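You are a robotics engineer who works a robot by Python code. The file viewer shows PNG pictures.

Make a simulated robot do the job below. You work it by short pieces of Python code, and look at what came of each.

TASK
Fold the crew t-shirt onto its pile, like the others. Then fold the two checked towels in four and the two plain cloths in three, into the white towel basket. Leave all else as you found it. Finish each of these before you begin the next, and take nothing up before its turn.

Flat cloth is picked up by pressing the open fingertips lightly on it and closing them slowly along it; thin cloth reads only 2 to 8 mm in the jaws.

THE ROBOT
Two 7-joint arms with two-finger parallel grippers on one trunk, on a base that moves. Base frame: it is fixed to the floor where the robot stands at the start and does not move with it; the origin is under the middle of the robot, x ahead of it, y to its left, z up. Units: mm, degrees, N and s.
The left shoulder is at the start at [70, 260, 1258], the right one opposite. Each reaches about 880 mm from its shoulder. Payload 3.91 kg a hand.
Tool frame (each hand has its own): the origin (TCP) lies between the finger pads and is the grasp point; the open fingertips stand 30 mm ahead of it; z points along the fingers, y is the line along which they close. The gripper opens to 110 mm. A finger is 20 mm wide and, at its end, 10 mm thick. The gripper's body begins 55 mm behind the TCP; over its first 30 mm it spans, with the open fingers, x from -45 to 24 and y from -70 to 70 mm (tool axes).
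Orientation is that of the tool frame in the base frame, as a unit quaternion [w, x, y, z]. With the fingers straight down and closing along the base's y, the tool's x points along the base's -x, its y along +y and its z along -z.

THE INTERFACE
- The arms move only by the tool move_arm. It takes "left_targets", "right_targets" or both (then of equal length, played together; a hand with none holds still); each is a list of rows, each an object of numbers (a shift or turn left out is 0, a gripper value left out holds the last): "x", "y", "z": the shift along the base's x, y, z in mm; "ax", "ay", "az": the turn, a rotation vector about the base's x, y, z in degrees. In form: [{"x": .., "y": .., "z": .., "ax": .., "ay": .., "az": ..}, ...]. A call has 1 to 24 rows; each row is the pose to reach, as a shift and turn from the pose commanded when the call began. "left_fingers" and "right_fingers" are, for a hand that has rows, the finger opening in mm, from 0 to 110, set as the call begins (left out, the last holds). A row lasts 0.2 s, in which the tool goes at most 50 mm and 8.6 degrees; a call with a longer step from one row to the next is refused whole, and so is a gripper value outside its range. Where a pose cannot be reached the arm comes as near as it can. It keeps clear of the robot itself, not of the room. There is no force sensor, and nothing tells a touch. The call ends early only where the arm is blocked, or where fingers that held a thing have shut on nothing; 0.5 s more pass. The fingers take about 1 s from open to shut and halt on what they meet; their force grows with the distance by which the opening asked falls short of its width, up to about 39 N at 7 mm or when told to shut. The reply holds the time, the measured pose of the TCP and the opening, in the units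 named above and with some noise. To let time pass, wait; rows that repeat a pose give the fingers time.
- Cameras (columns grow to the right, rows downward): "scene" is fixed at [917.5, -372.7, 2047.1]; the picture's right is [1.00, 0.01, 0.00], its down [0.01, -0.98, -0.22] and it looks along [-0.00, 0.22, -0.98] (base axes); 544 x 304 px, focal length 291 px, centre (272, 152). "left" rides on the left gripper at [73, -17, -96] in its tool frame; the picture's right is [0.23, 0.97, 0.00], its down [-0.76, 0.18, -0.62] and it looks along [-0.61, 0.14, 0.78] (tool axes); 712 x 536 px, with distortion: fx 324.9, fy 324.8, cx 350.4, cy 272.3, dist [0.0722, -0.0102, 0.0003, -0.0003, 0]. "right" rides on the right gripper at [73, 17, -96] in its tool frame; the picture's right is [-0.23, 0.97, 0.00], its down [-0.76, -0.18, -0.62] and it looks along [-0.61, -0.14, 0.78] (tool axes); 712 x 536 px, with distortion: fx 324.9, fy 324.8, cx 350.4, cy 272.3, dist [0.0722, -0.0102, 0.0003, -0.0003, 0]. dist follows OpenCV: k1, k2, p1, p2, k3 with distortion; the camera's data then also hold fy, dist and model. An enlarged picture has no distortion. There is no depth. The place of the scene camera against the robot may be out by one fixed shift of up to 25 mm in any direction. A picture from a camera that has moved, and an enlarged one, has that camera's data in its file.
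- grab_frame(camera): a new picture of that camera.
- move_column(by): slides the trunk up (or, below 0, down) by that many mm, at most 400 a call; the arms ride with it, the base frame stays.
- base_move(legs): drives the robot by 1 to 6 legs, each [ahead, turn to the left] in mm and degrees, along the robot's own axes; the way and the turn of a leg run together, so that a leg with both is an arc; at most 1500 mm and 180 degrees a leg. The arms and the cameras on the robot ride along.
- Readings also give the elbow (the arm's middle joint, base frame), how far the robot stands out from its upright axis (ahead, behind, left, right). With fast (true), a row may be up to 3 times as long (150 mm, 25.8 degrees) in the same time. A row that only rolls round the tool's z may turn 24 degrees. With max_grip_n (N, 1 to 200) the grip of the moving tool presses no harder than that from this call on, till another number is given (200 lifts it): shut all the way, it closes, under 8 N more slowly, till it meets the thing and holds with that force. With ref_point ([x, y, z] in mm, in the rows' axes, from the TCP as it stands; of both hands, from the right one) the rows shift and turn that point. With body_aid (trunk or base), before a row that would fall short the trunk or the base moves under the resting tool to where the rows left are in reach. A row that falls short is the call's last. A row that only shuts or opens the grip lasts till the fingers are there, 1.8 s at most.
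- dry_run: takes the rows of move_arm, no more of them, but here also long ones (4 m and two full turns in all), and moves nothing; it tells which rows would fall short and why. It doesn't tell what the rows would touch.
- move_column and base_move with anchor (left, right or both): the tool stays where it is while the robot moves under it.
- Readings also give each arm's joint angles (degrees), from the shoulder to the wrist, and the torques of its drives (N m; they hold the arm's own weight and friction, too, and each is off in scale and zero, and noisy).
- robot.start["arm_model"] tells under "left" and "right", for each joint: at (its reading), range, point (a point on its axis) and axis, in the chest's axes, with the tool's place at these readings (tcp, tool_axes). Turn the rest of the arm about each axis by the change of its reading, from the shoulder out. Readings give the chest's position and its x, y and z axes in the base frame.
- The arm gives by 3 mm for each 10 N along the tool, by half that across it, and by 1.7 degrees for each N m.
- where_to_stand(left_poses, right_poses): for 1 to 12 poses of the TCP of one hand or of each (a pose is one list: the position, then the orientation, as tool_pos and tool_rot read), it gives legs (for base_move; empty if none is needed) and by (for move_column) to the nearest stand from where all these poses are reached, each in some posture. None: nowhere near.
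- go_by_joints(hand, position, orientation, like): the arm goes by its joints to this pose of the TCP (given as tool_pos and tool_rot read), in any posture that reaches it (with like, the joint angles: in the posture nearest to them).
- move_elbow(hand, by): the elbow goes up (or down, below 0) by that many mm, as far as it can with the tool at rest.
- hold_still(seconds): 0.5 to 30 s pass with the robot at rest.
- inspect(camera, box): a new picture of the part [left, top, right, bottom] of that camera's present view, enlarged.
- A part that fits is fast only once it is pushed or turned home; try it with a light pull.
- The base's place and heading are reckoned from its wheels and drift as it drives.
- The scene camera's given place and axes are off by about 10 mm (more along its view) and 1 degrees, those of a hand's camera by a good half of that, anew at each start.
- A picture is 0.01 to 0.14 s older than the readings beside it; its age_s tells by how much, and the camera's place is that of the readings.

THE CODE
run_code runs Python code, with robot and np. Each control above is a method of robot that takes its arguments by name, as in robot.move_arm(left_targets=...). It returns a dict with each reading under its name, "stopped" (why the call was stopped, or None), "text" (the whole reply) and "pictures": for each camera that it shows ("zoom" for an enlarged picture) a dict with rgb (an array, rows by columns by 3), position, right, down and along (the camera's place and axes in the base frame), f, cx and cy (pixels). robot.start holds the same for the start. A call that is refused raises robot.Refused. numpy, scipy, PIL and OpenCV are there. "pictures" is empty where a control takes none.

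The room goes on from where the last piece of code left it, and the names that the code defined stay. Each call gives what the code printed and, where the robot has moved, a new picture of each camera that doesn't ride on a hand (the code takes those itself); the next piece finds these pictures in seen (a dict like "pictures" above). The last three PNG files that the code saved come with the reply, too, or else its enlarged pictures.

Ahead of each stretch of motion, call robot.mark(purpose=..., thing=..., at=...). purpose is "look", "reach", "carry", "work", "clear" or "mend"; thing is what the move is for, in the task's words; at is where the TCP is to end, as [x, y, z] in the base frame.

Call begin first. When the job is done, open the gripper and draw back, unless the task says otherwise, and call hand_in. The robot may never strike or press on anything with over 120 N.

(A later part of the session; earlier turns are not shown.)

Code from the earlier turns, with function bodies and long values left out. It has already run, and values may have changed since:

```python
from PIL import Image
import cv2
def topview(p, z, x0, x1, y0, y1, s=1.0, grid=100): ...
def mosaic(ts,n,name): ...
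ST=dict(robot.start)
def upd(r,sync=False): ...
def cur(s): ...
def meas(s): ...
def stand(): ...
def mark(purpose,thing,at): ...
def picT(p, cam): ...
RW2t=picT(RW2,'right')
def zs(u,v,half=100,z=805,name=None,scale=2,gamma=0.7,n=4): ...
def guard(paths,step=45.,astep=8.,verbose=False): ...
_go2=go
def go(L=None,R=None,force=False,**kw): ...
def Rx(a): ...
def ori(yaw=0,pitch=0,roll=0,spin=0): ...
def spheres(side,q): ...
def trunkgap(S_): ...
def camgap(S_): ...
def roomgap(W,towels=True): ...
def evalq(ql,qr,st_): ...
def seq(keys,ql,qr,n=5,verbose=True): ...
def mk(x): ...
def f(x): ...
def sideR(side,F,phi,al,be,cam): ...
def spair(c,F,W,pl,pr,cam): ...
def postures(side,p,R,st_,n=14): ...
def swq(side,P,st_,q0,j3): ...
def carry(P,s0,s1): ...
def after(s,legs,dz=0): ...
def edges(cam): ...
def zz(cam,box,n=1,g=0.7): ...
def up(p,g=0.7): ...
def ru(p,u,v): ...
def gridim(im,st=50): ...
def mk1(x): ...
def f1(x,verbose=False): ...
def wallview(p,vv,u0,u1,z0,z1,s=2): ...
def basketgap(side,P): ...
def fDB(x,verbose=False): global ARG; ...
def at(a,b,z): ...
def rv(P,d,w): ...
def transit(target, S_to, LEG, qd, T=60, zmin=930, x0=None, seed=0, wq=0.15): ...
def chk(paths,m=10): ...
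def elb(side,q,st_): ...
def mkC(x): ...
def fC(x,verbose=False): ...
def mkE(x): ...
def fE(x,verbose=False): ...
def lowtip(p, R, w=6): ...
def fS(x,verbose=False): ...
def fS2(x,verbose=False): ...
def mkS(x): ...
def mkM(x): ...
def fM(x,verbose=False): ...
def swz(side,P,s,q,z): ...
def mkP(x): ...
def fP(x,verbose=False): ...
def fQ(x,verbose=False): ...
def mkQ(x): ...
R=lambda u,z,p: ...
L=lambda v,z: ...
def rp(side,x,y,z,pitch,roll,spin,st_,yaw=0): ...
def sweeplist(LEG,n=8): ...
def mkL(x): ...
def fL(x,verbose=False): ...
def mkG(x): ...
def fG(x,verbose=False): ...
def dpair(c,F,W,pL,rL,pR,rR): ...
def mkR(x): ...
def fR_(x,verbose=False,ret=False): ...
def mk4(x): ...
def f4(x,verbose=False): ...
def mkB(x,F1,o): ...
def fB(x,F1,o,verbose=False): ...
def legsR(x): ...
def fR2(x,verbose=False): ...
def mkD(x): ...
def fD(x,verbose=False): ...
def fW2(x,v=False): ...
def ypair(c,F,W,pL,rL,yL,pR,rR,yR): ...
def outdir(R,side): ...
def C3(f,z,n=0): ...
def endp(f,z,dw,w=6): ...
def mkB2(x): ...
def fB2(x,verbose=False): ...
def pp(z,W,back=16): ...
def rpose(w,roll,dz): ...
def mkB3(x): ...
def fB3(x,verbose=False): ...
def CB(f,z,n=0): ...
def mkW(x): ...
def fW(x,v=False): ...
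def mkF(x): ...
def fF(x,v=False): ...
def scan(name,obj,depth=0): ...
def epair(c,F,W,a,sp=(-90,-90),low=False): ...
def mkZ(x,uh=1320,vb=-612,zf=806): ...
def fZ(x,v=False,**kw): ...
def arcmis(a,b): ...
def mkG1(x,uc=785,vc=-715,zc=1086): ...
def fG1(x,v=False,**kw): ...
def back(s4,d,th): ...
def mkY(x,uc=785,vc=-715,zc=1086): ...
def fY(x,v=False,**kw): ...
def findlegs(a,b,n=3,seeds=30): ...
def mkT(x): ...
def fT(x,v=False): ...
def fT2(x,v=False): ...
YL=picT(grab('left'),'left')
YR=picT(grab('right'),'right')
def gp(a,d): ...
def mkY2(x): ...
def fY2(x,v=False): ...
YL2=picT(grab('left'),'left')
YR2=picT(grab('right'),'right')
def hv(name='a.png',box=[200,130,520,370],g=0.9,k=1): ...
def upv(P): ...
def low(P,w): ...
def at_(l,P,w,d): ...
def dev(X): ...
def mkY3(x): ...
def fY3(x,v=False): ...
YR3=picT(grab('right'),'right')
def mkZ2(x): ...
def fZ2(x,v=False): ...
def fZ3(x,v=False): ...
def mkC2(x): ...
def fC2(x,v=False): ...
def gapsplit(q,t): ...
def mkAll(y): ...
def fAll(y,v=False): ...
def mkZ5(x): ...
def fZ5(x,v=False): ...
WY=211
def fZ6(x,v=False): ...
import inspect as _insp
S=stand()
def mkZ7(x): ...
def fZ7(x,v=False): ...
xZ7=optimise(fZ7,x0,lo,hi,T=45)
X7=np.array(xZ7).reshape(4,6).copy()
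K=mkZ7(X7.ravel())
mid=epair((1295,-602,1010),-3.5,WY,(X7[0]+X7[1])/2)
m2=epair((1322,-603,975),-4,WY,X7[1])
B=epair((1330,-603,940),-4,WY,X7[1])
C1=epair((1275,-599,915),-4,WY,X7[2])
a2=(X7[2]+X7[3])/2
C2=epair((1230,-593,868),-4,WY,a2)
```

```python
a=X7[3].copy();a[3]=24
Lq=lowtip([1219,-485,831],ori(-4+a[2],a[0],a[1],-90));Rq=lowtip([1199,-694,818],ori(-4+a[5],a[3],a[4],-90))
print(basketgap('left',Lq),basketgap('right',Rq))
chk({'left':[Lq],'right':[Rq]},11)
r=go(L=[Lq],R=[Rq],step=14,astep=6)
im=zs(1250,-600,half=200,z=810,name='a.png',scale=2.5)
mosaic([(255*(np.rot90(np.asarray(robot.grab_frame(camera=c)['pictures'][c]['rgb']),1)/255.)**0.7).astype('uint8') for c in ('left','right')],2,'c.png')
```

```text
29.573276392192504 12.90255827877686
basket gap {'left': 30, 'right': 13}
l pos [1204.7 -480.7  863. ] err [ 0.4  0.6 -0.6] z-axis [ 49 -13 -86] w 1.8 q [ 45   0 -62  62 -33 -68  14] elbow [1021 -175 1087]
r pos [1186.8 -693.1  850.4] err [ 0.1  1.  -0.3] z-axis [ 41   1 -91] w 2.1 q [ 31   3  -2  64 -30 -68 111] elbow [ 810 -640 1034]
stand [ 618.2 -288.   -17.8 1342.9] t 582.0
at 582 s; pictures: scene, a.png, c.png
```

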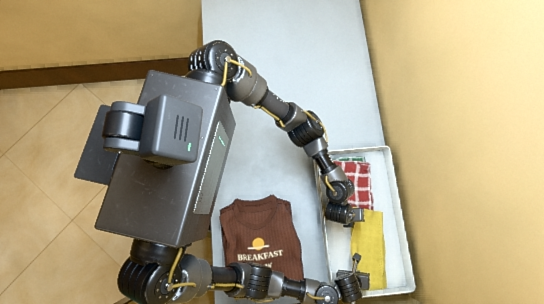

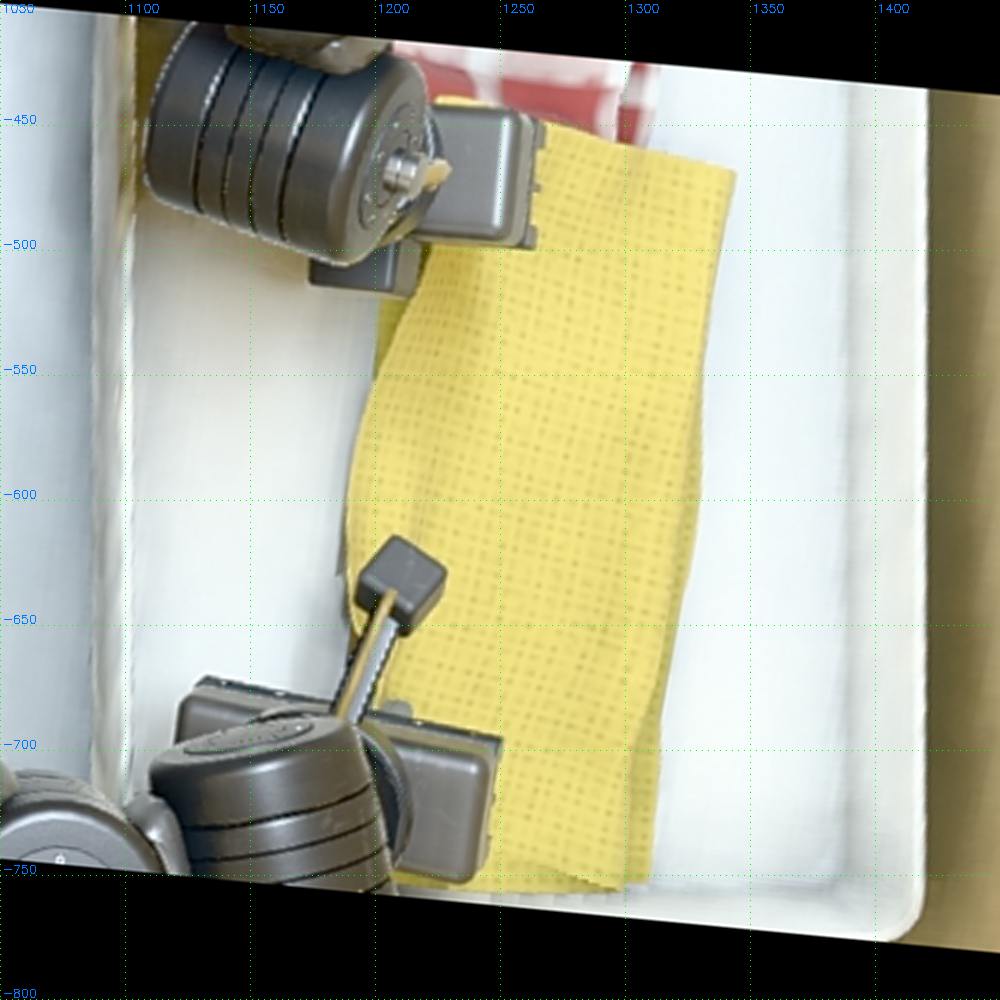

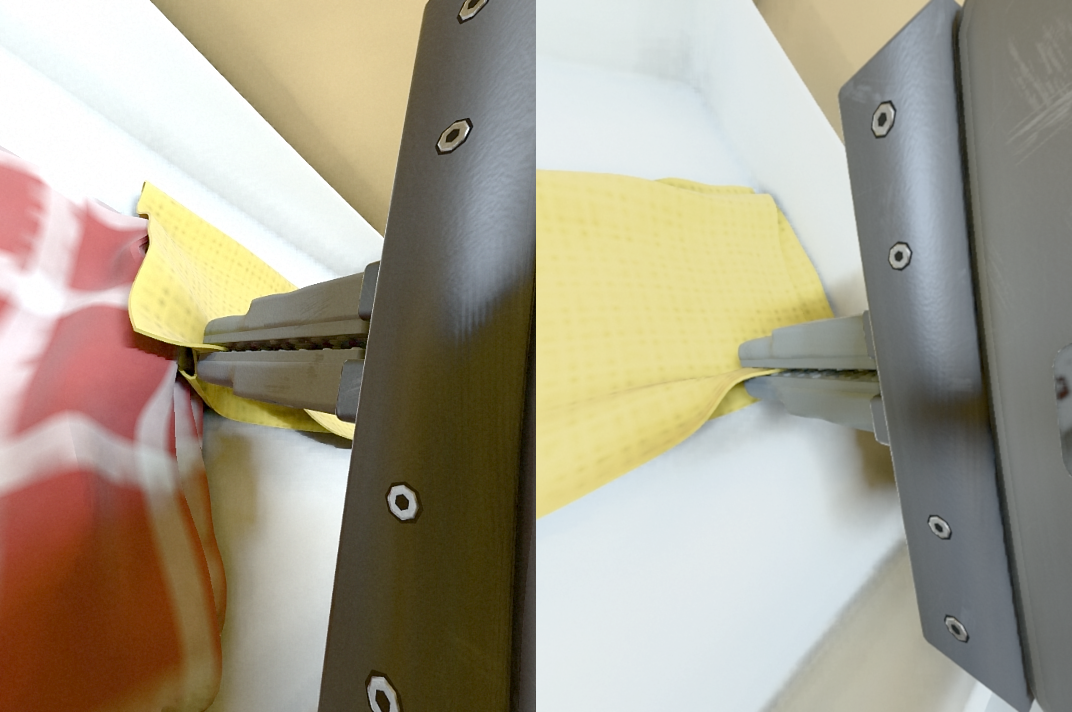

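```python
Lc,Rc=cur('left'),cur('right')
def shp(P,d): return (P[0]+np.array(d,float),P[1])
LL=[shp(Lc,[-1,0,2]),shp(Lc,[-2,0,3]),shp(Lc,[-14,1,14]),shp(Lc,[-30,5,50]),shp(Lc,[-40,15,110])]
RR=[shp(Rc,[-1,0,2]),shp(Rc,[-2,0,3]),shp(Rc,[-14,1,13]),shp(Rc,[-28,6,50]),shp(Rc,[-35,20,110])]
chk({'left':LL,'right':RR},10)
mark('clear','yellow plain cloth',RR[-1][0])
r=go(L=LL,R=RR,lf=16,rf=16,step=30)
im=zs(1250,-600,half=200,z=810,name='a.png',scale=2.5)
mosaic([(255*(np.rot90(np.asarray(robot.grab_frame(camera=c)['pictures'][c]['rgb']),1)/255.)**0.8).astype('uint8') for c in ('left','right')],2,'c.png')
```

```text
basket gap {'left': 27, 'right': 12}
l pos [1165.2 -465.9  972.2] err [ 0.9  0.4 -1.4] z-axis [ 49 -13 -86] w 15.9 q [ 34  -7 -34  86 -53 -96   9] elbow [ 967 -189 1048]
r pos [1151.2 -673.6  959.7] err [-0.5  0.4 -1. ] z-axis [ 41   1 -91] w 16.1 q [ 29 -10  17  89 -45 -95 110] elbow [ 821 -566 1029]
stand [ 618.2 -288.   -17.8 1342.5] t 584.2
at 584 s; pictures: scene, a.png, c.png
```

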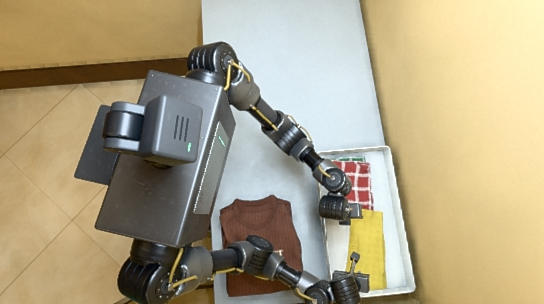

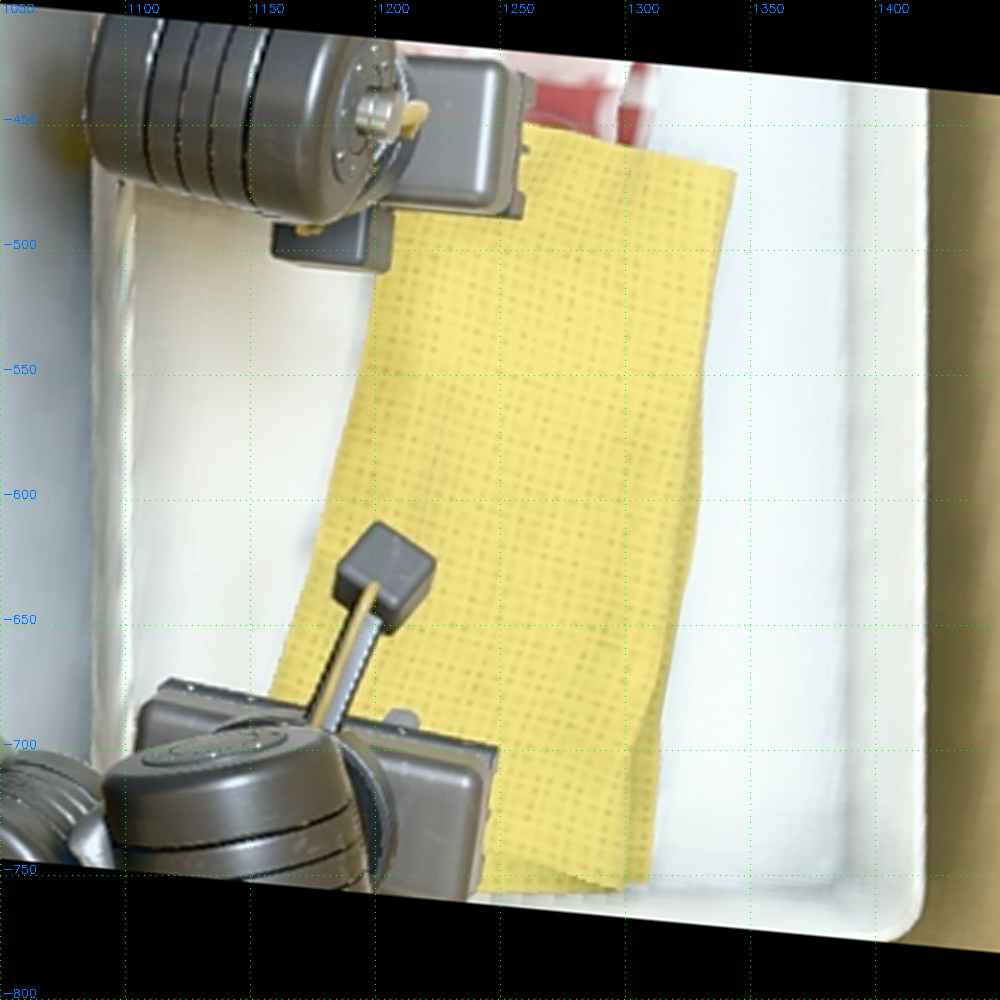

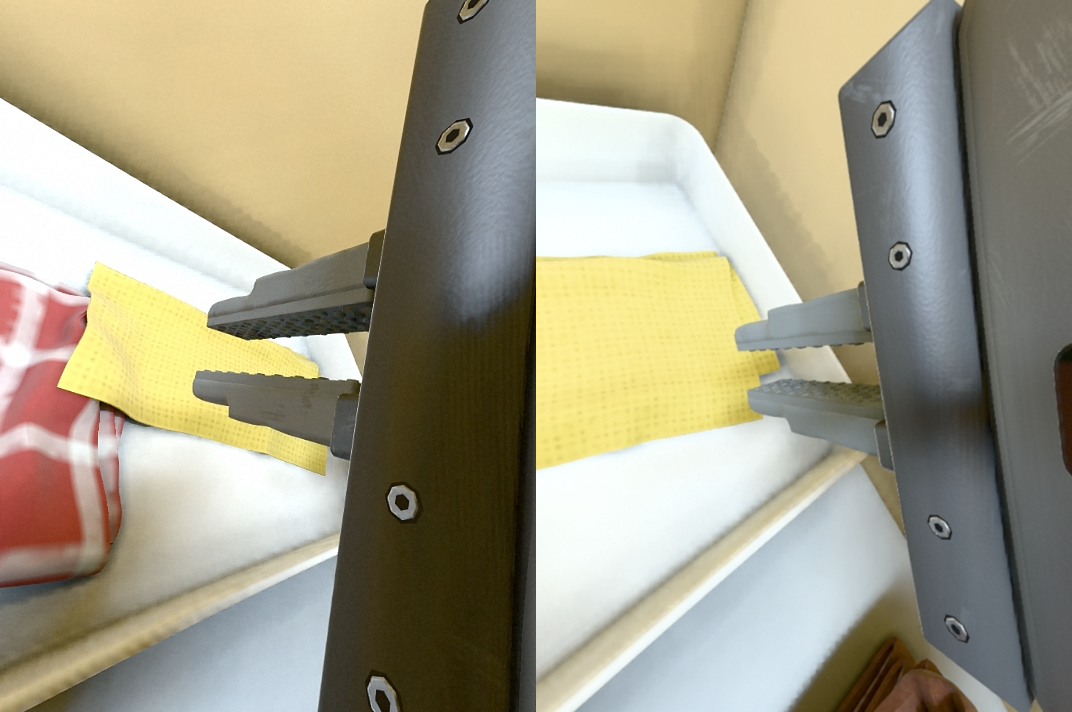

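```python
ims=[]
for c in ('left','right'):
    p=robot.grab_frame(camera=c)['pictures'][c]
    ims.append(topview(picT(p,c),810,1080,1400,-790,-410,2.2,50))
mosaic(ims,2,'a.png')
```

```text
at 584 s; pictures: a.png
```

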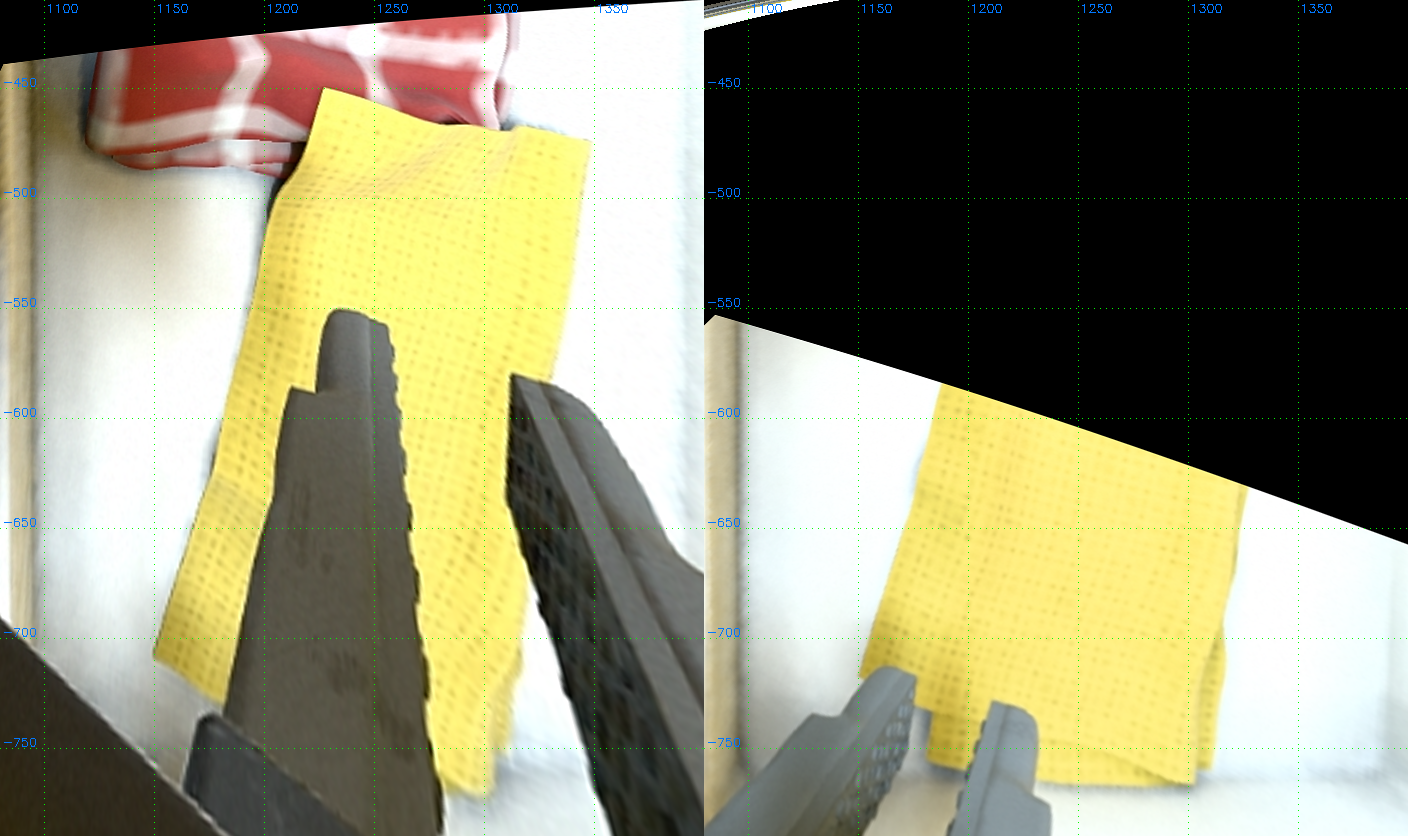

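```python
for pt in (5,10,15,24):
  for ro in (0,5,-5):
    R_=ori(-8,pt,ro,-90)
    P=lowtip([1293+8,-709,809],R_,16)
    c,out=seq([(S,cur('left'),cur('right')),(S,cur('left'),P)],np.array(ST['left_joint angles']),np.array(ST['right_joint angles']),verbose=False)
    print(pt,ro,round(basketgap('right',P)),round(c,1),np.round(out[-1][1]),np.round(elb('right',out[-1][1],S)),{k:int(v) for k,v in evalq(*out[-1],S).items()})
```

```text
5 0 26 296.8 [ 61.  -5.  -2.   8.  -0. -60.  85.] [ 944. -632. 1188.] {'gap': 112, 'trunk': 37, 'cam': 9, 'room': 42, 'lim': 6, 'j4': 8}
5 5 23 337.1 [ 63.  -4.   5.   5.  -0. -59.  81.] [ 946. -643. 1198.] {'gap': 124, 'trunk': 37, 'cam': 9, 'room': 28, 'lim': 2, 'j4': 4}
5 -5 31 300.6 [ 62.  -6.  -9.   7.  -0. -60.  90.] [ 947. -622. 1191.] {'gap': 100, 'trunk': 37, 'cam': 9, 'room': 48, 'lim': 5, 'j4': 7}
10 0 25 259.3 [ 62.  -5.  -2.   6.  -0. -54.  85.] [ 946. -633. 1192.] {'gap': 113, 'trunk': 37, 'cam': 9, 'room': 39, 'lim': 3, 'j4': 5}
10 5 21 264.7 [ 62.  -4.   6.   7.  -0. -56.  80.] [ 942. -643. 1189.] {'gap': 124, 'trunk': 37, 'cam': 9, 'room': 33, 'lim': 4, 'j4': 6}
10 -5 31 243.3 [ 61.  -6.  -9.   8.  -0. -55.  90.] [ 945. -622. 1186.] {'gap': 100, 'trunk': 37, 'cam': 9, 'room': 50, 'lim': 5, 'j4': 7}
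15 0 23 169.3 [ 57.  -4.  -1.  14.  -0. -54.  84.] [ 933. -630. 1165.] {'gap': 114, 'trunk': 37, 'cam': 9, 'room': 52, 'lim': 11, 'j4': 13}
15 5 19 187.1 [ 57.  -4.   7.  16.  -0. -56.  78.] [ 930. -637. 1162.] {'gap': 122, 'trunk': 37, 'cam': 9, 'room': 40, 'lim': 13, 'j4': 15}
15 -5 30 183.2 [ 60.  -5.  -9.   8.  -0. -51.  91.] [ 943. -622. 1181.] {'gap': 101, 'trunk': 37, 'cam': 9, 'room': 51, 'lim': 6, 'j4': 8}
24 0 18 109.9 [ 59.  -4.   0.   7.  -0. -42.  83.] [ 937. -634. 1175.] {'gap': 116, 'trunk': 37, 'cam': 9, 'room': 45, 'lim': 4, 'j4': 6}
24 5 14 131.8 [ 60.  -3.  10.   6.  -0. -42.  75.] [ 936. -647. 1178.] {'gap': 128, 'trunk': 37, 'cam': 9, 'room': 35, 'lim': 3, 'j4': 5}
24 -5 25 117.1 [ 60.  -5. -10.   6.  -0. -41.  92.] [ 941. -622. 1178.] {'gap': 103, 'trunk': 37, 'cam': 9, 'room': 52, 'lim': 3, 'j4': 5}
at 584 s; pictures: none, as the robot has not moved
```

```python
qa=(np.array(ST['left_joint angles']),np.array(ST['right_joint angles']))
for dz in (-50,-60,-75):
  S2=S+[0,0,0,dz];L2=shp(cur('left'),[0,0,dz]);R2=shp(cur('right'),[0,0,dz])
  print('dz',dz,basketgap('left',L2),basketgap('right',R2),'basecost',)
  for pt in (12,18,24):
    R_=ori(-8,pt,-2,-90)
    P0=lowtip([1263+13,-698,809],R_,16);P=lowtip([1293+13,-709,809],R_,16)
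    c,out=seq([(S,cur('left'),cur('right')),(S2,L2,R2),(S2,L2,P0),(S2,L2,P)],*qa,verbose=False)
    print(pt,round(basketgap('right',P)),round(c,1),np.round(out[-1][1]),np.round(elb('right',out[-1][1],S2)),{k:int(v) for k,v in evalq(*out[-1],S2).items()},{k:int(v) for k,v in evalq(*out[1],S2).items()})
```

```text
dz -50 60.203359478483925 42.45065270512948 basecost
12 27 215.9 [ 65.  -5.  -4.   7.  -0. -58.  87.] [ 954. -630. 1162.] {'gap': 110, 'trunk': 37, 'cam': 9, 'room': 59, 'lim': 4, 'j4': 6} {'gap': 81, 'trunk': 37, 'cam': 9, 'room': 39, 'lim': 13, 'j4': 86}
18 24 100.6 [ 64.  -5.  -4.   6.  -0. -52.  87.] [ 952. -631. 1157.] {'gap': 110, 'trunk': 37, 'cam': 9, 'room': 60, 'lim': 4, 'j4': 6} {'gap': 81, 'trunk': 37, 'cam': 9, 'room': 39, 'lim': 13, 'j4': 86}
24 21 17.4 [ 58.  -1. -17.  21. -17. -52. 109.] [ 929. -647. 1115.] {'gap': 131, 'trunk': 37, 'cam': 9, 'room': 53, 'lim': 15, 'j4': 21} {'gap': 81, 'trunk': 37, 'cam': 9, 'room': 39, 'lim': 13, 'j4': 86}
dz -60 53.7289797464942 36.50967354569443 basecost
12 27 204.8 [ 66.  -5.  -4.   6.  -0. -58.  87.] [ 957. -631. 1160.] {'gap': 112, 'trunk': 37, 'cam': 9, 'room': 60, 'lim': 3, 'j4': 5} {'gap': 81, 'trunk': 37, 'cam': 9, 'room': 29, 'lim': 13, 'j4': 86}
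18 24 71.1 [ 63.  -5.  -4.  10.  -0. -55.  87.] [ 950. -630. 1141.] {'gap': 110, 'trunk': 37, 'cam': 9, 'room': 59, 'lim': 8, 'j4': 10} {'gap': 81, 'trunk': 37, 'cam': 9, 'room': 29, 'lim': 13, 'j4': 86}
24 21 13.3 [ 56.   0. -16.  26. -19. -55. 111.] [ 923. -651. 1097.] {'gap': 135, 'trunk': 37, 'cam': 9, 'room': 50, 'lim': 15, 'j4': 26} {'gap': 81, 'trunk': 37, 'cam': 9, 'room': 29, 'lim': 13, 'j4': 86}
dz -75 39.362029436246644 28.103662351262226 basecost
12 27 181.6 [ 67.  -5.  -4.   7.  -0. -60.  87.] [ 958. -631. 1149.] {'gap': 113, 'trunk': 37, 'cam': 9, 'room': 59, 'lim': 4, 'j4': 6} {'gap': 81, 'trunk': 37, 'cam': 9, 'room': 14, 'lim': 13, 'j4': 86}
18 24 77.9 [ 65.  -5.  -5.  10.  -3. -57.  90.] [ 953. -633. 1134.] {'gap': 114, 'trunk': 37, 'cam': 9, 'room': 58, 'lim': 8, 'j4': 10} {'gap': 81, 'trunk': 37, 'cam': 9, 'room': 14, 'lim': 13, 'j4': 86}
24 21 35.0 [ 55.   1. -15.  31. -21. -59. 112.] [ 919. -654. 1076.] {'gap': 138, 'trunk': 37, 'cam': 9, 'room': 47, 'lim': 15, 'j4': 31} {'gap': 81, 'trunk': 37, 'cam': 9, 'room': 14, 'lim': 13, 'j4': 86}
at 584 s; pictures: none, as the robot has not moved
```

```python
def lowpt(p,R,w):
    # pose whose rear finger's outer end edge (its middle) is at p
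    y=(w/2+9)*(1 if (R@[0,1,0])[2]<0 else -1)
    return (np.array(p,float)-R@[0,y,30],R)
for dz in (0,-30):
  S2=S+[0,0,0,dz];L2=shp(cur('left'),[0,0,dz]);R2=shp(cur('right'),[0,0,dz])
  for pt in (28,32,36):
    R_=ori(-8,pt,0,-90)
    P0=lowpt([1258,-698,809],R_,16);P=lowpt([1288,-709,809],R_,16)
    c,out=seq([(S,cur('left'),cur('right')),(S2,L2,R2),(S2,L2,P0),(S2,L2,P)],*qa,verbose=False)
    print(dz,pt,round(basketgap('right',P)),round(c,1),np.round(out[-1][1]),np.round(elb('right',out[-1][1],S2)),{k:int(v) for k,v in evalq(*out[-1],S2).items()},np.round(R_[:,0],2))
```

```text
0 28 15 55.3 [ 57.  -4.  -0.  10.  -2. -39.  84.] [ 930. -634. 1161.] {'gap': 119, 'trunk': 37, 'cam': 9, 'room': 51, 'lim': 8, 'j4': 10} [ 0.1  1.  -0. ]
0 32 12 19.6 [ 52.   0. -18.  20. -15. -37. 108.] [ 910. -648. 1134.] {'gap': 142, 'trunk': 37, 'cam': 9, 'room': 51, 'lim': 15, 'j4': 20} [ 0.1  1.  -0. ]
0 36 9 0.0 [ 47.   2. -19.  30. -14. -38. 110.] [ 887. -653. 1106.] {'gap': 141, 'trunk': 37, 'cam': 9, 'room': 51, 'lim': 15, 'j4': 30} [ 0.1  1.  -0. ]
-30 28 15 7.9 [ 53.   1. -16.  26. -18. -48. 109.] [ 911. -653. 1108.] {'gap': 144, 'trunk': 37, 'cam': 9, 'room': 45, 'lim': 15, 'j4': 26} [ 0.1  1.  -0. ]
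-30 32 12 0.0 [ 48.   3. -17.  35. -18. -47. 111.] [ 891. -657. 1083.] {'gap': 145, 'trunk': 37, 'cam': 9, 'room': 44, 'lim': 15, 'j4': 34} [ 0.1  1.  -0. ]
-30 36 9 0.0 [ 45.   4. -18.  41. -17. -46. 112.] [ 874. -660. 1065.] {'gap': 140, 'trunk': 37, 'cam': 9, 'room': 46, 'lim': 15, 'j4': 40} [ 0.1  1.  -0. ]
at 584 s; pictures: none, as the robot has not moved
```

```python
pA=robot.grab_frame(camera='right')['pictures']['right']
RS=ori(-8,29,0,-90)
mark('mend','yellow plain cloth',lowpt([1255,-695,810],RS,16)[0])
upd(robot.move_column(by=-30),True);S=stand()
pB=robot.grab_frame(camera='right')['pictures']['right']
H=lowpt([1255,-695,822],RS,16)
chk({'right':[H]},10)
r=go(R=[H],step=25)
pC=robot.grab_frame(camera='right')['pictures']['right']
def ncc_z(p1,p2,cam,c,half=18,zs_=np.arange(798,824,1.)):
    out=[]
    for z in zs_:
        a,b=[topview(picT(p,cam),z,c[0]-half,c[0]+half,c[1]-half,c[1]+half,3,10000).astype(float).mean(2) for p in (p1,p2)]
        a=cv2.GaussianBlur(a,(0,0),2)-cv2.GaussianBlur(a,(0,0),10);b=cv2.GaussianBlur(b,(0,0),2)-cv2.GaussianBlur(b,(0,0),10)
        out.append((a*b).sum()/np.sqrt((a*a).sum()*(b*b).sum()))
    return zs_[int(np.argmax(out))],round(max(out),2)
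for c in [(1255,-665),(1275,-670),(1240,-660),(1270,-650)]:
    print(c,ncc_z(pA,pC,'right',c),ncc_z(pB,pC,'right',c))
Image.fromarray(np.rot90(np.asarray(pC['rgb']),1).astype('uint8')).save('c.png')
```

```text
basket gap {'right': 32}
l pos [1165.4 -465.6  942.3] err [ 1.  -0.3 -1.2] z-axis [ 49 -13 -86] w 15.9 q [ 34  -7 -33  85 -57 -96  12] elbow [ 967 -192 1020]
r pos [1255.3 -695.1  855.7] err [-0.  -0.1 -0.8] z-axis [ 48  -7 -87] w 16.1 q [ 41   4 -15  52 -24 -60 116] elbow [ 859 -658 1048]
stand [ 618.2 -288.   -17.8 1312.6] t 587.0
(1255, -665) (np.float64(808.0), np.float64(0.59)) (np.float64(807.0), np.float64(0.57))
(1275, -670) (np.float64(809.0), np.float64(0.64)) (np.float64(808.0), np.float64(0.61))
(1240, -660) (np.float64(808.0), np.float64(0.61)) (np.float64(807.0), np.float64(0.59))
(1270, -650) (np.float64(808.0), np.float64(0.62)) (np.float64(807.0), np.float64(0.63))
at 587 s; pictures: scene, c.png
```

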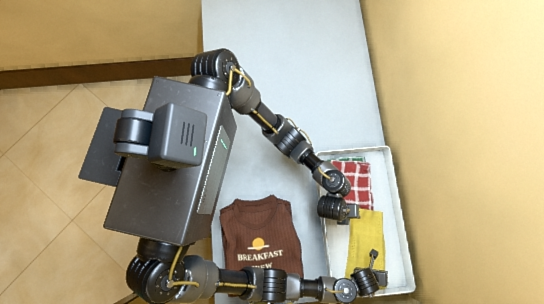

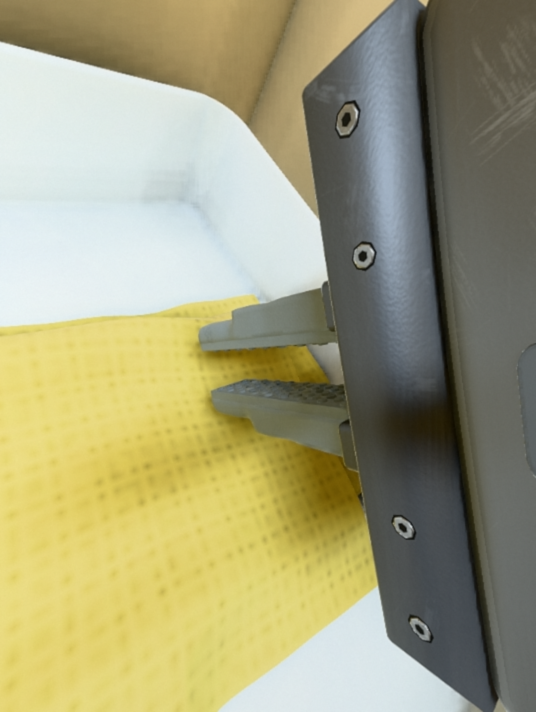

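```python
def torq(n=6):
    return np.mean([robot.grab_frame(camera='scene').get('right_joint torques',ST['right_joint torques']) for _ in range(n)],0)
t0=torq();print(np.round(t0,2))
H=lowpt([1255,-695,808],RS,16)
r=go(R=[H],step=8,force=True)
print(np.round(torq()-t0,2))
p=robot.inspect(camera='right',box=[230,130,480,330])['pictures']['zoom']
Image.fromarray(np.rot90(np.asarray(p['rgb']),1).astype('uint8')).save('c.png')
m=meas('right');print(m[0]+m[1]@[0,(17 if (m[1]@[0,1,0])[2]<0 else -17),30])
```

```text
[26.7  1.3  1.3  6.   0.4  0.6 -0.1]
l pos [1165.  -465.4  942.6] err [ 0.6 -0.2 -0.9] z-axis [ 49 -13 -86] w 15.9 q [ 34  -7 -33  85 -57 -96  12] elbow [ 967 -192 1020]
r pos [1255.6 -695.2  842.6] err [ 0.3 -0.2  0.1] z-axis [ 48  -7 -87] w 15.9 q [ 42   4 -16  49 -22 -57 115] elbow [ 861 -657 1049]
stand [ 618.2 -288.   -17.8 1312.6] t 588.2
[-1.8 -0.9 -0.1 -1.3 -0.  -0.2  0.1]
[1255.4 -695.4  808.1]
at 588 s; pictures: scene, c.png
```

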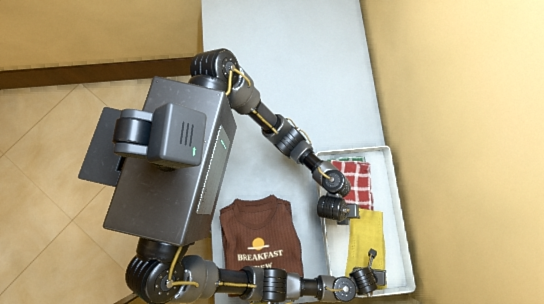

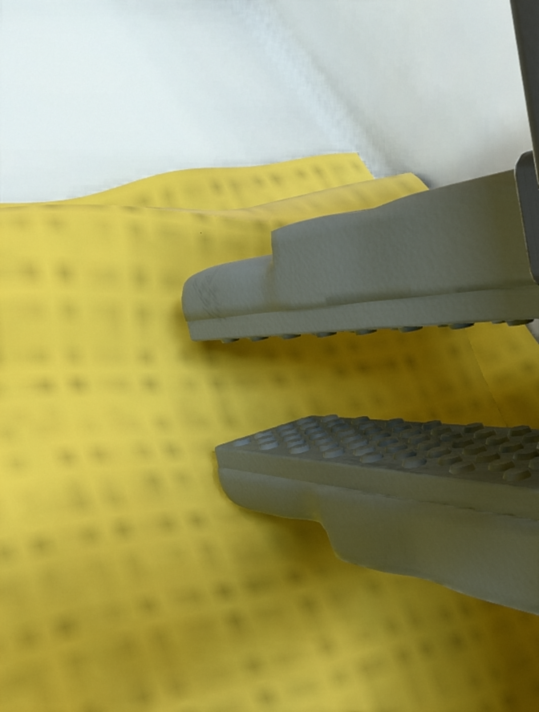

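```python
path=[lowpt([1256,-695.3,806.5],RS,16),lowpt([1285,-705,806.5],RS,16)]
chk({'right':path},10)
r=go(R=path,step=6,force=True)
print(np.round(torq()-t0,2))
p=robot.grab_frame(camera='right')['pictures']['right']
Image.fromarray(np.rot90(np.asarray(p['rgb']),1).astype('uint8')).save('c.png')
p=robot.grab_frame(camera='left')['pictures']['left']
mosaic([topview(picT(p,'left'),810,1080,1400,-790,-410,2.2,50),zs(1240,-600,half=190,z=810,scale=2.1)],2,'a.png')
```

```text
basket gap {'right': 14}
l pos [1164.8 -465.1  942.7] err [ 0.4  0.2 -0.8] z-axis [ 49 -13 -86] w 15.9 q [ 34  -7 -33  85 -57 -96  12] elbow [ 967 -192 1020]
r pos [1285.2 -704.8  842.4] err [-0.1  0.2  1.4] z-axis [ 48  -7 -87] w 15.9 q [ 50   2 -16  32 -18 -49 110] elbow [ 899 -653 1092]
stand [ 618.2 -288.   -17.8 1312.6] t 590.0
[-2.2 -0.3 -0.4 -1.2 -0.2 -0.2  0.1]
Traceback (most recent call last):
  File "code340", line 9, in <module>
    mosaic([topview(picT(p,'left'),810,1080,1400,-790,-410,2.2,50),zs(1240,-600,half=190,z=810,scale=2.1)],2,'a.png')
    ~~~~~~^^^^^^^^^^^^^^^^^^^^^^^^^^^^^^^^^^^^^^^^^^^^^^^^^^^^^^^^^^^^^^^^^^^^^^^^^^^^^^^^^^^^^^^^^^^^^^^^^^^^^^^^^^^
  File "code8", line 22, in mosaic
    Image.fromarray(np.vstack([np.hstack(ts[i:i+n]) for i in range(0,len(ts),n)])).save(name)
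                               ~~~~~~~~~^^^^^^^^^^^
ValueError: all the input array dimensions except for the concatenation axis must match exactly, but along dimension 0, the array at index 0 has size 836 and the array at index 1 has size 840
at 590 s; pictures: scene, c.png
```

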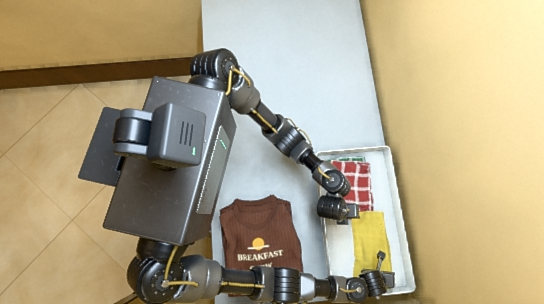

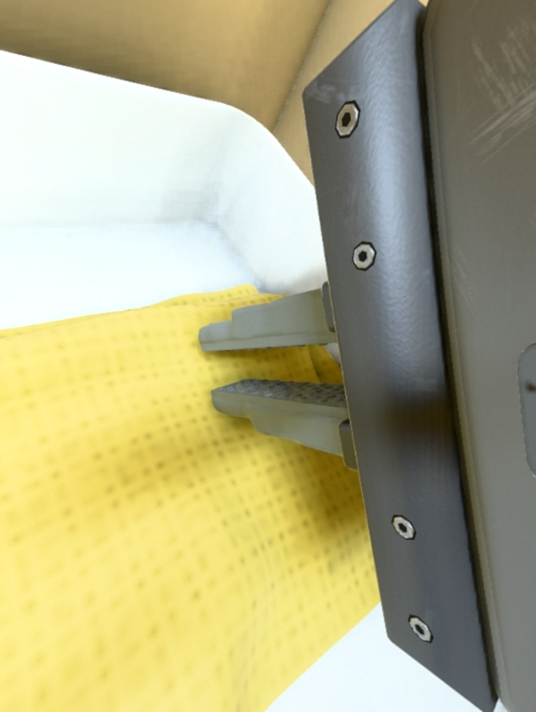

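```python
def lookY(name='a.png',z=810,cams=('left','right')):
    ims=[]
    for c in cams:
        p=robot.grab_frame(camera=c)['pictures'][c]
        ims.append(topview(picT(p,c),z,1100,1400,-790,-410,1.9,50))
    a=zs(1250,-600,half=190,z=z,scale=1.805)
    ims.append(cv2.resize(a,(ims[0].shape[0],)*2))
    Image.fromarray(np.hstack(ims)).save(name)
lookY()
```

```text
at 590 s; pictures: a.png
```

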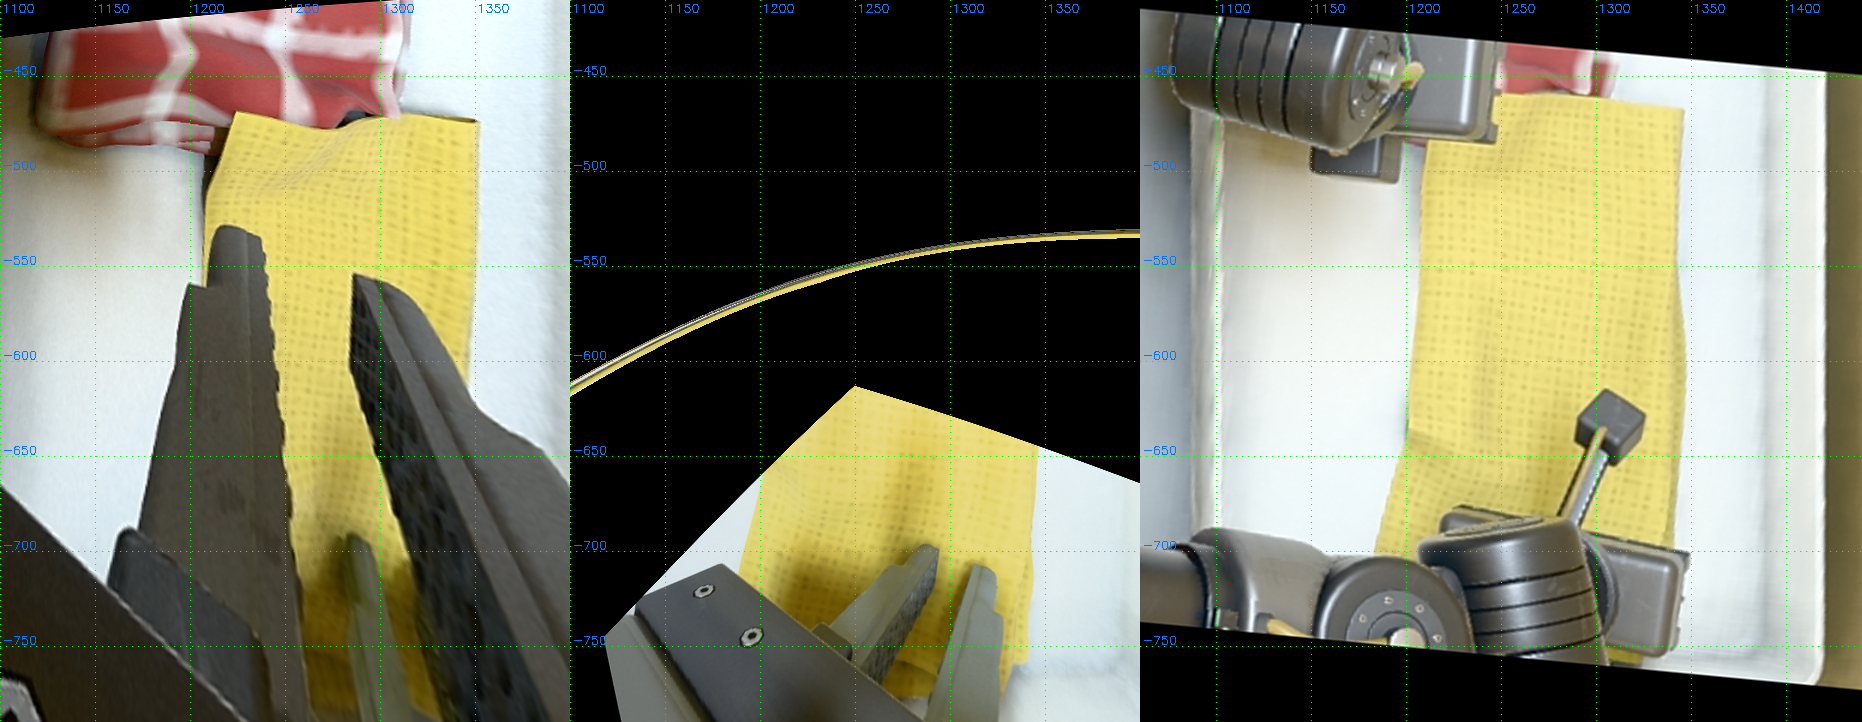

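```python
Rc=cur('right')
path=[shp(Rc,[-3,1,14]),shp(Rc,[-95,20,75])]
chk({'right':path},10)
mark('clear','yellow plain cloth',path[-1][0])
r=go(R=path,step=25,force=True)
lookY()
p=robot.grab_frame(camera='right')['pictures']['right']
Image.fromarray(np.rot90(np.asarray(p['rgb']),1).astype('uint8')).save('c.png')
```

```text
basket gap {'right': 27}
l pos [1165.  -465.4  942.6] err [ 0.6 -0.2 -0.9] z-axis [ 49 -13 -86] w 15.9 q [ 34  -7 -33  85 -57 -96  12] elbow [ 969 -191 1020]
r pos [1191.2 -685.2  914.6] err [ 0.9 -0.2 -1.4] z-axis [ 48  -7 -87] w 16.1 q [ 31   2  -1  80 -38 -80 120] elbow [ 813 -631 1004]
stand [ 618.2 -288.   -17.8 1313.3] t 591.7
at 592 s; pictures: scene, a.png, c.png
```

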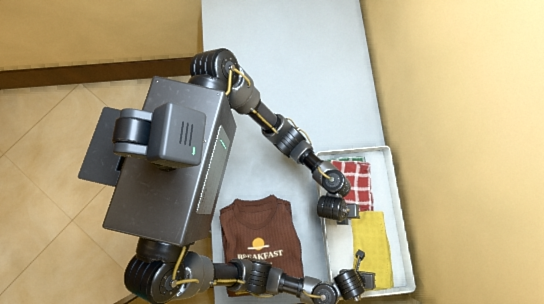

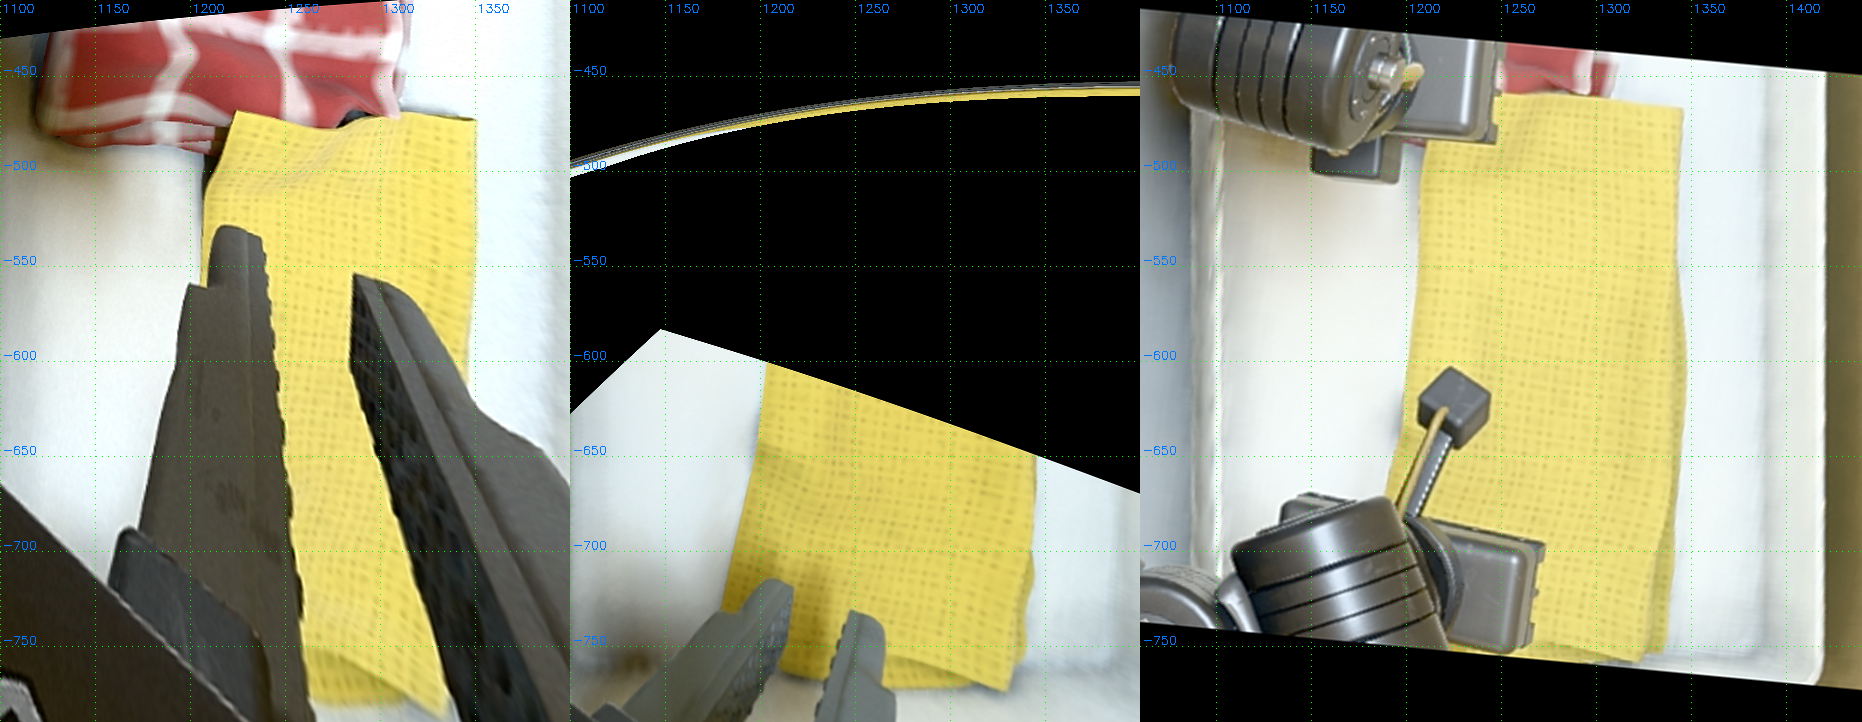

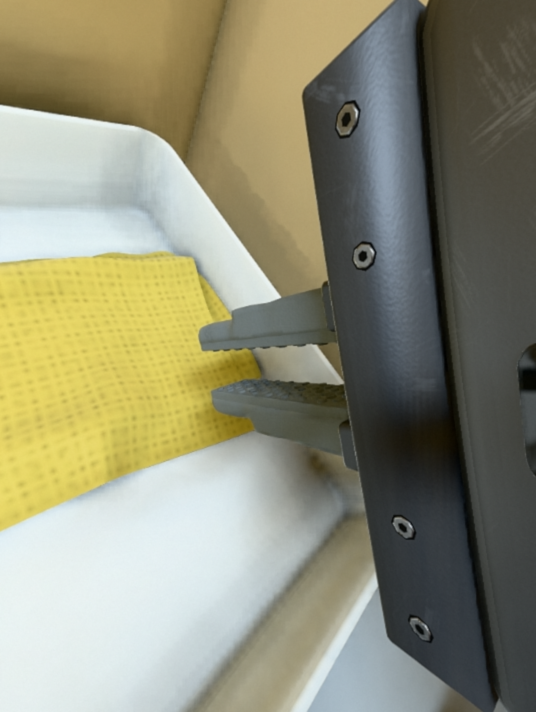

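```python
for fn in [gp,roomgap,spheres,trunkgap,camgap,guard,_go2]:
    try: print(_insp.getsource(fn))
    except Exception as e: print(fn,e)
def ispic(x): return isinstance(x,dict) and 'rgb' in x
names=[]
for k,v in list(globals().items()):
    if ispic(v): names.append((k,np.round(v['position']).tolist(),np.round(v['along'],2).tolist()))
    elif isinstance(v,dict) and any(ispic(a) for a in v.values()): names.append((k,list(v.keys())))
for n in names: print(n)
```

```text
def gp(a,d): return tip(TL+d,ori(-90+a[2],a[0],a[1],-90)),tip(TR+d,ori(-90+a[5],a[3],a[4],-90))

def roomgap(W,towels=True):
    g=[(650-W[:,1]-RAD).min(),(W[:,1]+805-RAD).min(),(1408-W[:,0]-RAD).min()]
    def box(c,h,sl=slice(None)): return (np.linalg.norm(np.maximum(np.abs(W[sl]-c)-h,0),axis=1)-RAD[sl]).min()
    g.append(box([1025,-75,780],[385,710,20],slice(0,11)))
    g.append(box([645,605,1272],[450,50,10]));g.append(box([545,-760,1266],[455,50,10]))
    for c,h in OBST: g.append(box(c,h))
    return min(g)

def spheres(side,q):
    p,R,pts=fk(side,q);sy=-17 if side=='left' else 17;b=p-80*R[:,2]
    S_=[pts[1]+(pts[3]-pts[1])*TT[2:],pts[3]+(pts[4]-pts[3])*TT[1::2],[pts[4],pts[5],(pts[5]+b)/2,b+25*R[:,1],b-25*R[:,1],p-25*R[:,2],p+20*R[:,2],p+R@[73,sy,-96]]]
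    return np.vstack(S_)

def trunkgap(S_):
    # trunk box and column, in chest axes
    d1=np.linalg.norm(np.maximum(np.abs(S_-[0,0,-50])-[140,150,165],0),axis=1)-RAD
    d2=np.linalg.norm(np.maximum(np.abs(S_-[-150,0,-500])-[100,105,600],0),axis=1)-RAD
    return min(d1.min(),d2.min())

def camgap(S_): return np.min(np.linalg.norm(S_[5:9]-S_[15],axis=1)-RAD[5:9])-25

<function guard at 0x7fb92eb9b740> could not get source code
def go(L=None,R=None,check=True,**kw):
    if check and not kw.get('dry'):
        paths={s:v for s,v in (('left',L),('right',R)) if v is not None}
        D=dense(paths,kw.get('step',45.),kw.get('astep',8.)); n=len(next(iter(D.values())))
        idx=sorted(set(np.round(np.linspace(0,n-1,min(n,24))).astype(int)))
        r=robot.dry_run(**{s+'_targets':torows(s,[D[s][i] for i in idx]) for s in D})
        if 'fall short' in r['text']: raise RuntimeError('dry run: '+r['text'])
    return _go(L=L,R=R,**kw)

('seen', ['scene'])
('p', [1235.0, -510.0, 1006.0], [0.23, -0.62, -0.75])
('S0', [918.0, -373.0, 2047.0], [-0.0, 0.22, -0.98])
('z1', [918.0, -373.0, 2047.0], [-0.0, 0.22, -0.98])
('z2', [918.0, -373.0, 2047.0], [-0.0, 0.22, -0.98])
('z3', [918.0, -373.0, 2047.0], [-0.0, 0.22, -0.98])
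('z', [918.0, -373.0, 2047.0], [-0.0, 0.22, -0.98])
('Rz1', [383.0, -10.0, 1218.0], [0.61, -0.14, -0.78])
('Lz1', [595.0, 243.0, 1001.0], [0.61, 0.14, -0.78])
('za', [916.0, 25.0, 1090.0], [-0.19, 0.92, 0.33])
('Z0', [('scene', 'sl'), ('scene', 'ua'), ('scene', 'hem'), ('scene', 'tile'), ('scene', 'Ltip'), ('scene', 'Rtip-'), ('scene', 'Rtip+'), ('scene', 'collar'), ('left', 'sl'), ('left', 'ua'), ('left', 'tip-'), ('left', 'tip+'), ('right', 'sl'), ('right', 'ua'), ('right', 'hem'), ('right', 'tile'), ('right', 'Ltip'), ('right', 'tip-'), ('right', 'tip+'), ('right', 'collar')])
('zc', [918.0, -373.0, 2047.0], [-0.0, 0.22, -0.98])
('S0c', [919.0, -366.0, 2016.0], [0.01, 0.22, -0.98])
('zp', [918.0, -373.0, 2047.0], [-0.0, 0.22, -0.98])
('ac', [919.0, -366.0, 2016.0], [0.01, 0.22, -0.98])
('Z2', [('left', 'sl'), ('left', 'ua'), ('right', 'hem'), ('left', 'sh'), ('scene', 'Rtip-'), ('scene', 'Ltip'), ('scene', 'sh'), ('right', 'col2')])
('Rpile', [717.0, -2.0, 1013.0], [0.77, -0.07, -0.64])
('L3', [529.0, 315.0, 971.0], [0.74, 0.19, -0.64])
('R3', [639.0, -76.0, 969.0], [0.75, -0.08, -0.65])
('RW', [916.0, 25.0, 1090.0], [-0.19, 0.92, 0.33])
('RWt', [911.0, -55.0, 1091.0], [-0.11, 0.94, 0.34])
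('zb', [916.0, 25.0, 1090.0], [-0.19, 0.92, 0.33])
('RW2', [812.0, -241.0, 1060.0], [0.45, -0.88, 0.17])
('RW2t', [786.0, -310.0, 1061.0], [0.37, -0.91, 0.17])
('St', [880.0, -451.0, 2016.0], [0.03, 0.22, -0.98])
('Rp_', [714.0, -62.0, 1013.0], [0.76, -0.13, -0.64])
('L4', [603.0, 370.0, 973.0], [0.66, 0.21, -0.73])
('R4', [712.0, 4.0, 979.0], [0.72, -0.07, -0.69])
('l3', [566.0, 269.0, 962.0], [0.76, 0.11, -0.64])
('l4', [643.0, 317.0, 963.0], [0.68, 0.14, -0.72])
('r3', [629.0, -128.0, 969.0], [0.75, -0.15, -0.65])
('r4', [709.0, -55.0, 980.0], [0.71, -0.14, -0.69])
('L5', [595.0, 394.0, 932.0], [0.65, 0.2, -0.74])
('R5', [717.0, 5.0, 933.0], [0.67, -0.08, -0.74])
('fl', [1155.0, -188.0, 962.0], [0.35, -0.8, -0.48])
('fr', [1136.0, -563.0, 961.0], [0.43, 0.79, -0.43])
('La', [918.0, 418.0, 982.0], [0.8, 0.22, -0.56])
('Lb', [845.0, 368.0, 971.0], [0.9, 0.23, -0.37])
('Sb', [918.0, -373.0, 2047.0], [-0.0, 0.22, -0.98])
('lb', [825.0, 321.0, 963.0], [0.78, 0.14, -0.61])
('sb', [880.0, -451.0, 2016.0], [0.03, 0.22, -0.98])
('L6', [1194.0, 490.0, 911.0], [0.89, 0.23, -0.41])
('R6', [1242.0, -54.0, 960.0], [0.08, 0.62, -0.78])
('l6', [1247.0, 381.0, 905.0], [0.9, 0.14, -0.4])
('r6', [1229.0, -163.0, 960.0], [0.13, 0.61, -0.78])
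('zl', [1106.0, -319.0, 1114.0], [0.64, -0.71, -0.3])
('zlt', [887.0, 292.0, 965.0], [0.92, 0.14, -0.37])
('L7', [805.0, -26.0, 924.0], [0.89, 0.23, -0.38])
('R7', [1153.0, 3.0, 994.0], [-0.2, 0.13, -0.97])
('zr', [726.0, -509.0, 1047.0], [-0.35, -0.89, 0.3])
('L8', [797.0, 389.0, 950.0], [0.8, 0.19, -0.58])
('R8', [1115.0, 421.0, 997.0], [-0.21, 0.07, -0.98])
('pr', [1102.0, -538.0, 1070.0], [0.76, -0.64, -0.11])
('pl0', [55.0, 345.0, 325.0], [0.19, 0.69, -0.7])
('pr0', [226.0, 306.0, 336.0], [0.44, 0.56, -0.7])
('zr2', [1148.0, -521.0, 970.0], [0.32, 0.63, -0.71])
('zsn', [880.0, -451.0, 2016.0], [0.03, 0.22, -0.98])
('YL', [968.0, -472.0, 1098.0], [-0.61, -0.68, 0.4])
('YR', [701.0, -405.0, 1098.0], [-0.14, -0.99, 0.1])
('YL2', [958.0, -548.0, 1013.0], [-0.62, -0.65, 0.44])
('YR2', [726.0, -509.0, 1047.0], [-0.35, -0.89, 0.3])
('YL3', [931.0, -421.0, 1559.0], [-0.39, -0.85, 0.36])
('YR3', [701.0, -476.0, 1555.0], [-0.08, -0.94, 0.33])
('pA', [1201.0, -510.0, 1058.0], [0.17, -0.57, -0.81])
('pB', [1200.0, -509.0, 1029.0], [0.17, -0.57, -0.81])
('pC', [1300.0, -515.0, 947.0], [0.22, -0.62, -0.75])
at 592 s; pictures: none, as the robot has not moved
```

```python
ims=[wallview(p,-703,200,950,900,1350,1.0) for p in (YL,YR,YL2,YR2,RW2t,YR3)]
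mosaic(ims,2,'a.png')
mosaic([(255*(np.rot90(np.asarray(p['rgb']),1)/255.)**0.7).astype('uint8') for p in (YR,YR2,YL2)],3,'b.png')
```

```text
at 592 s; pictures: a.png, b.png
```

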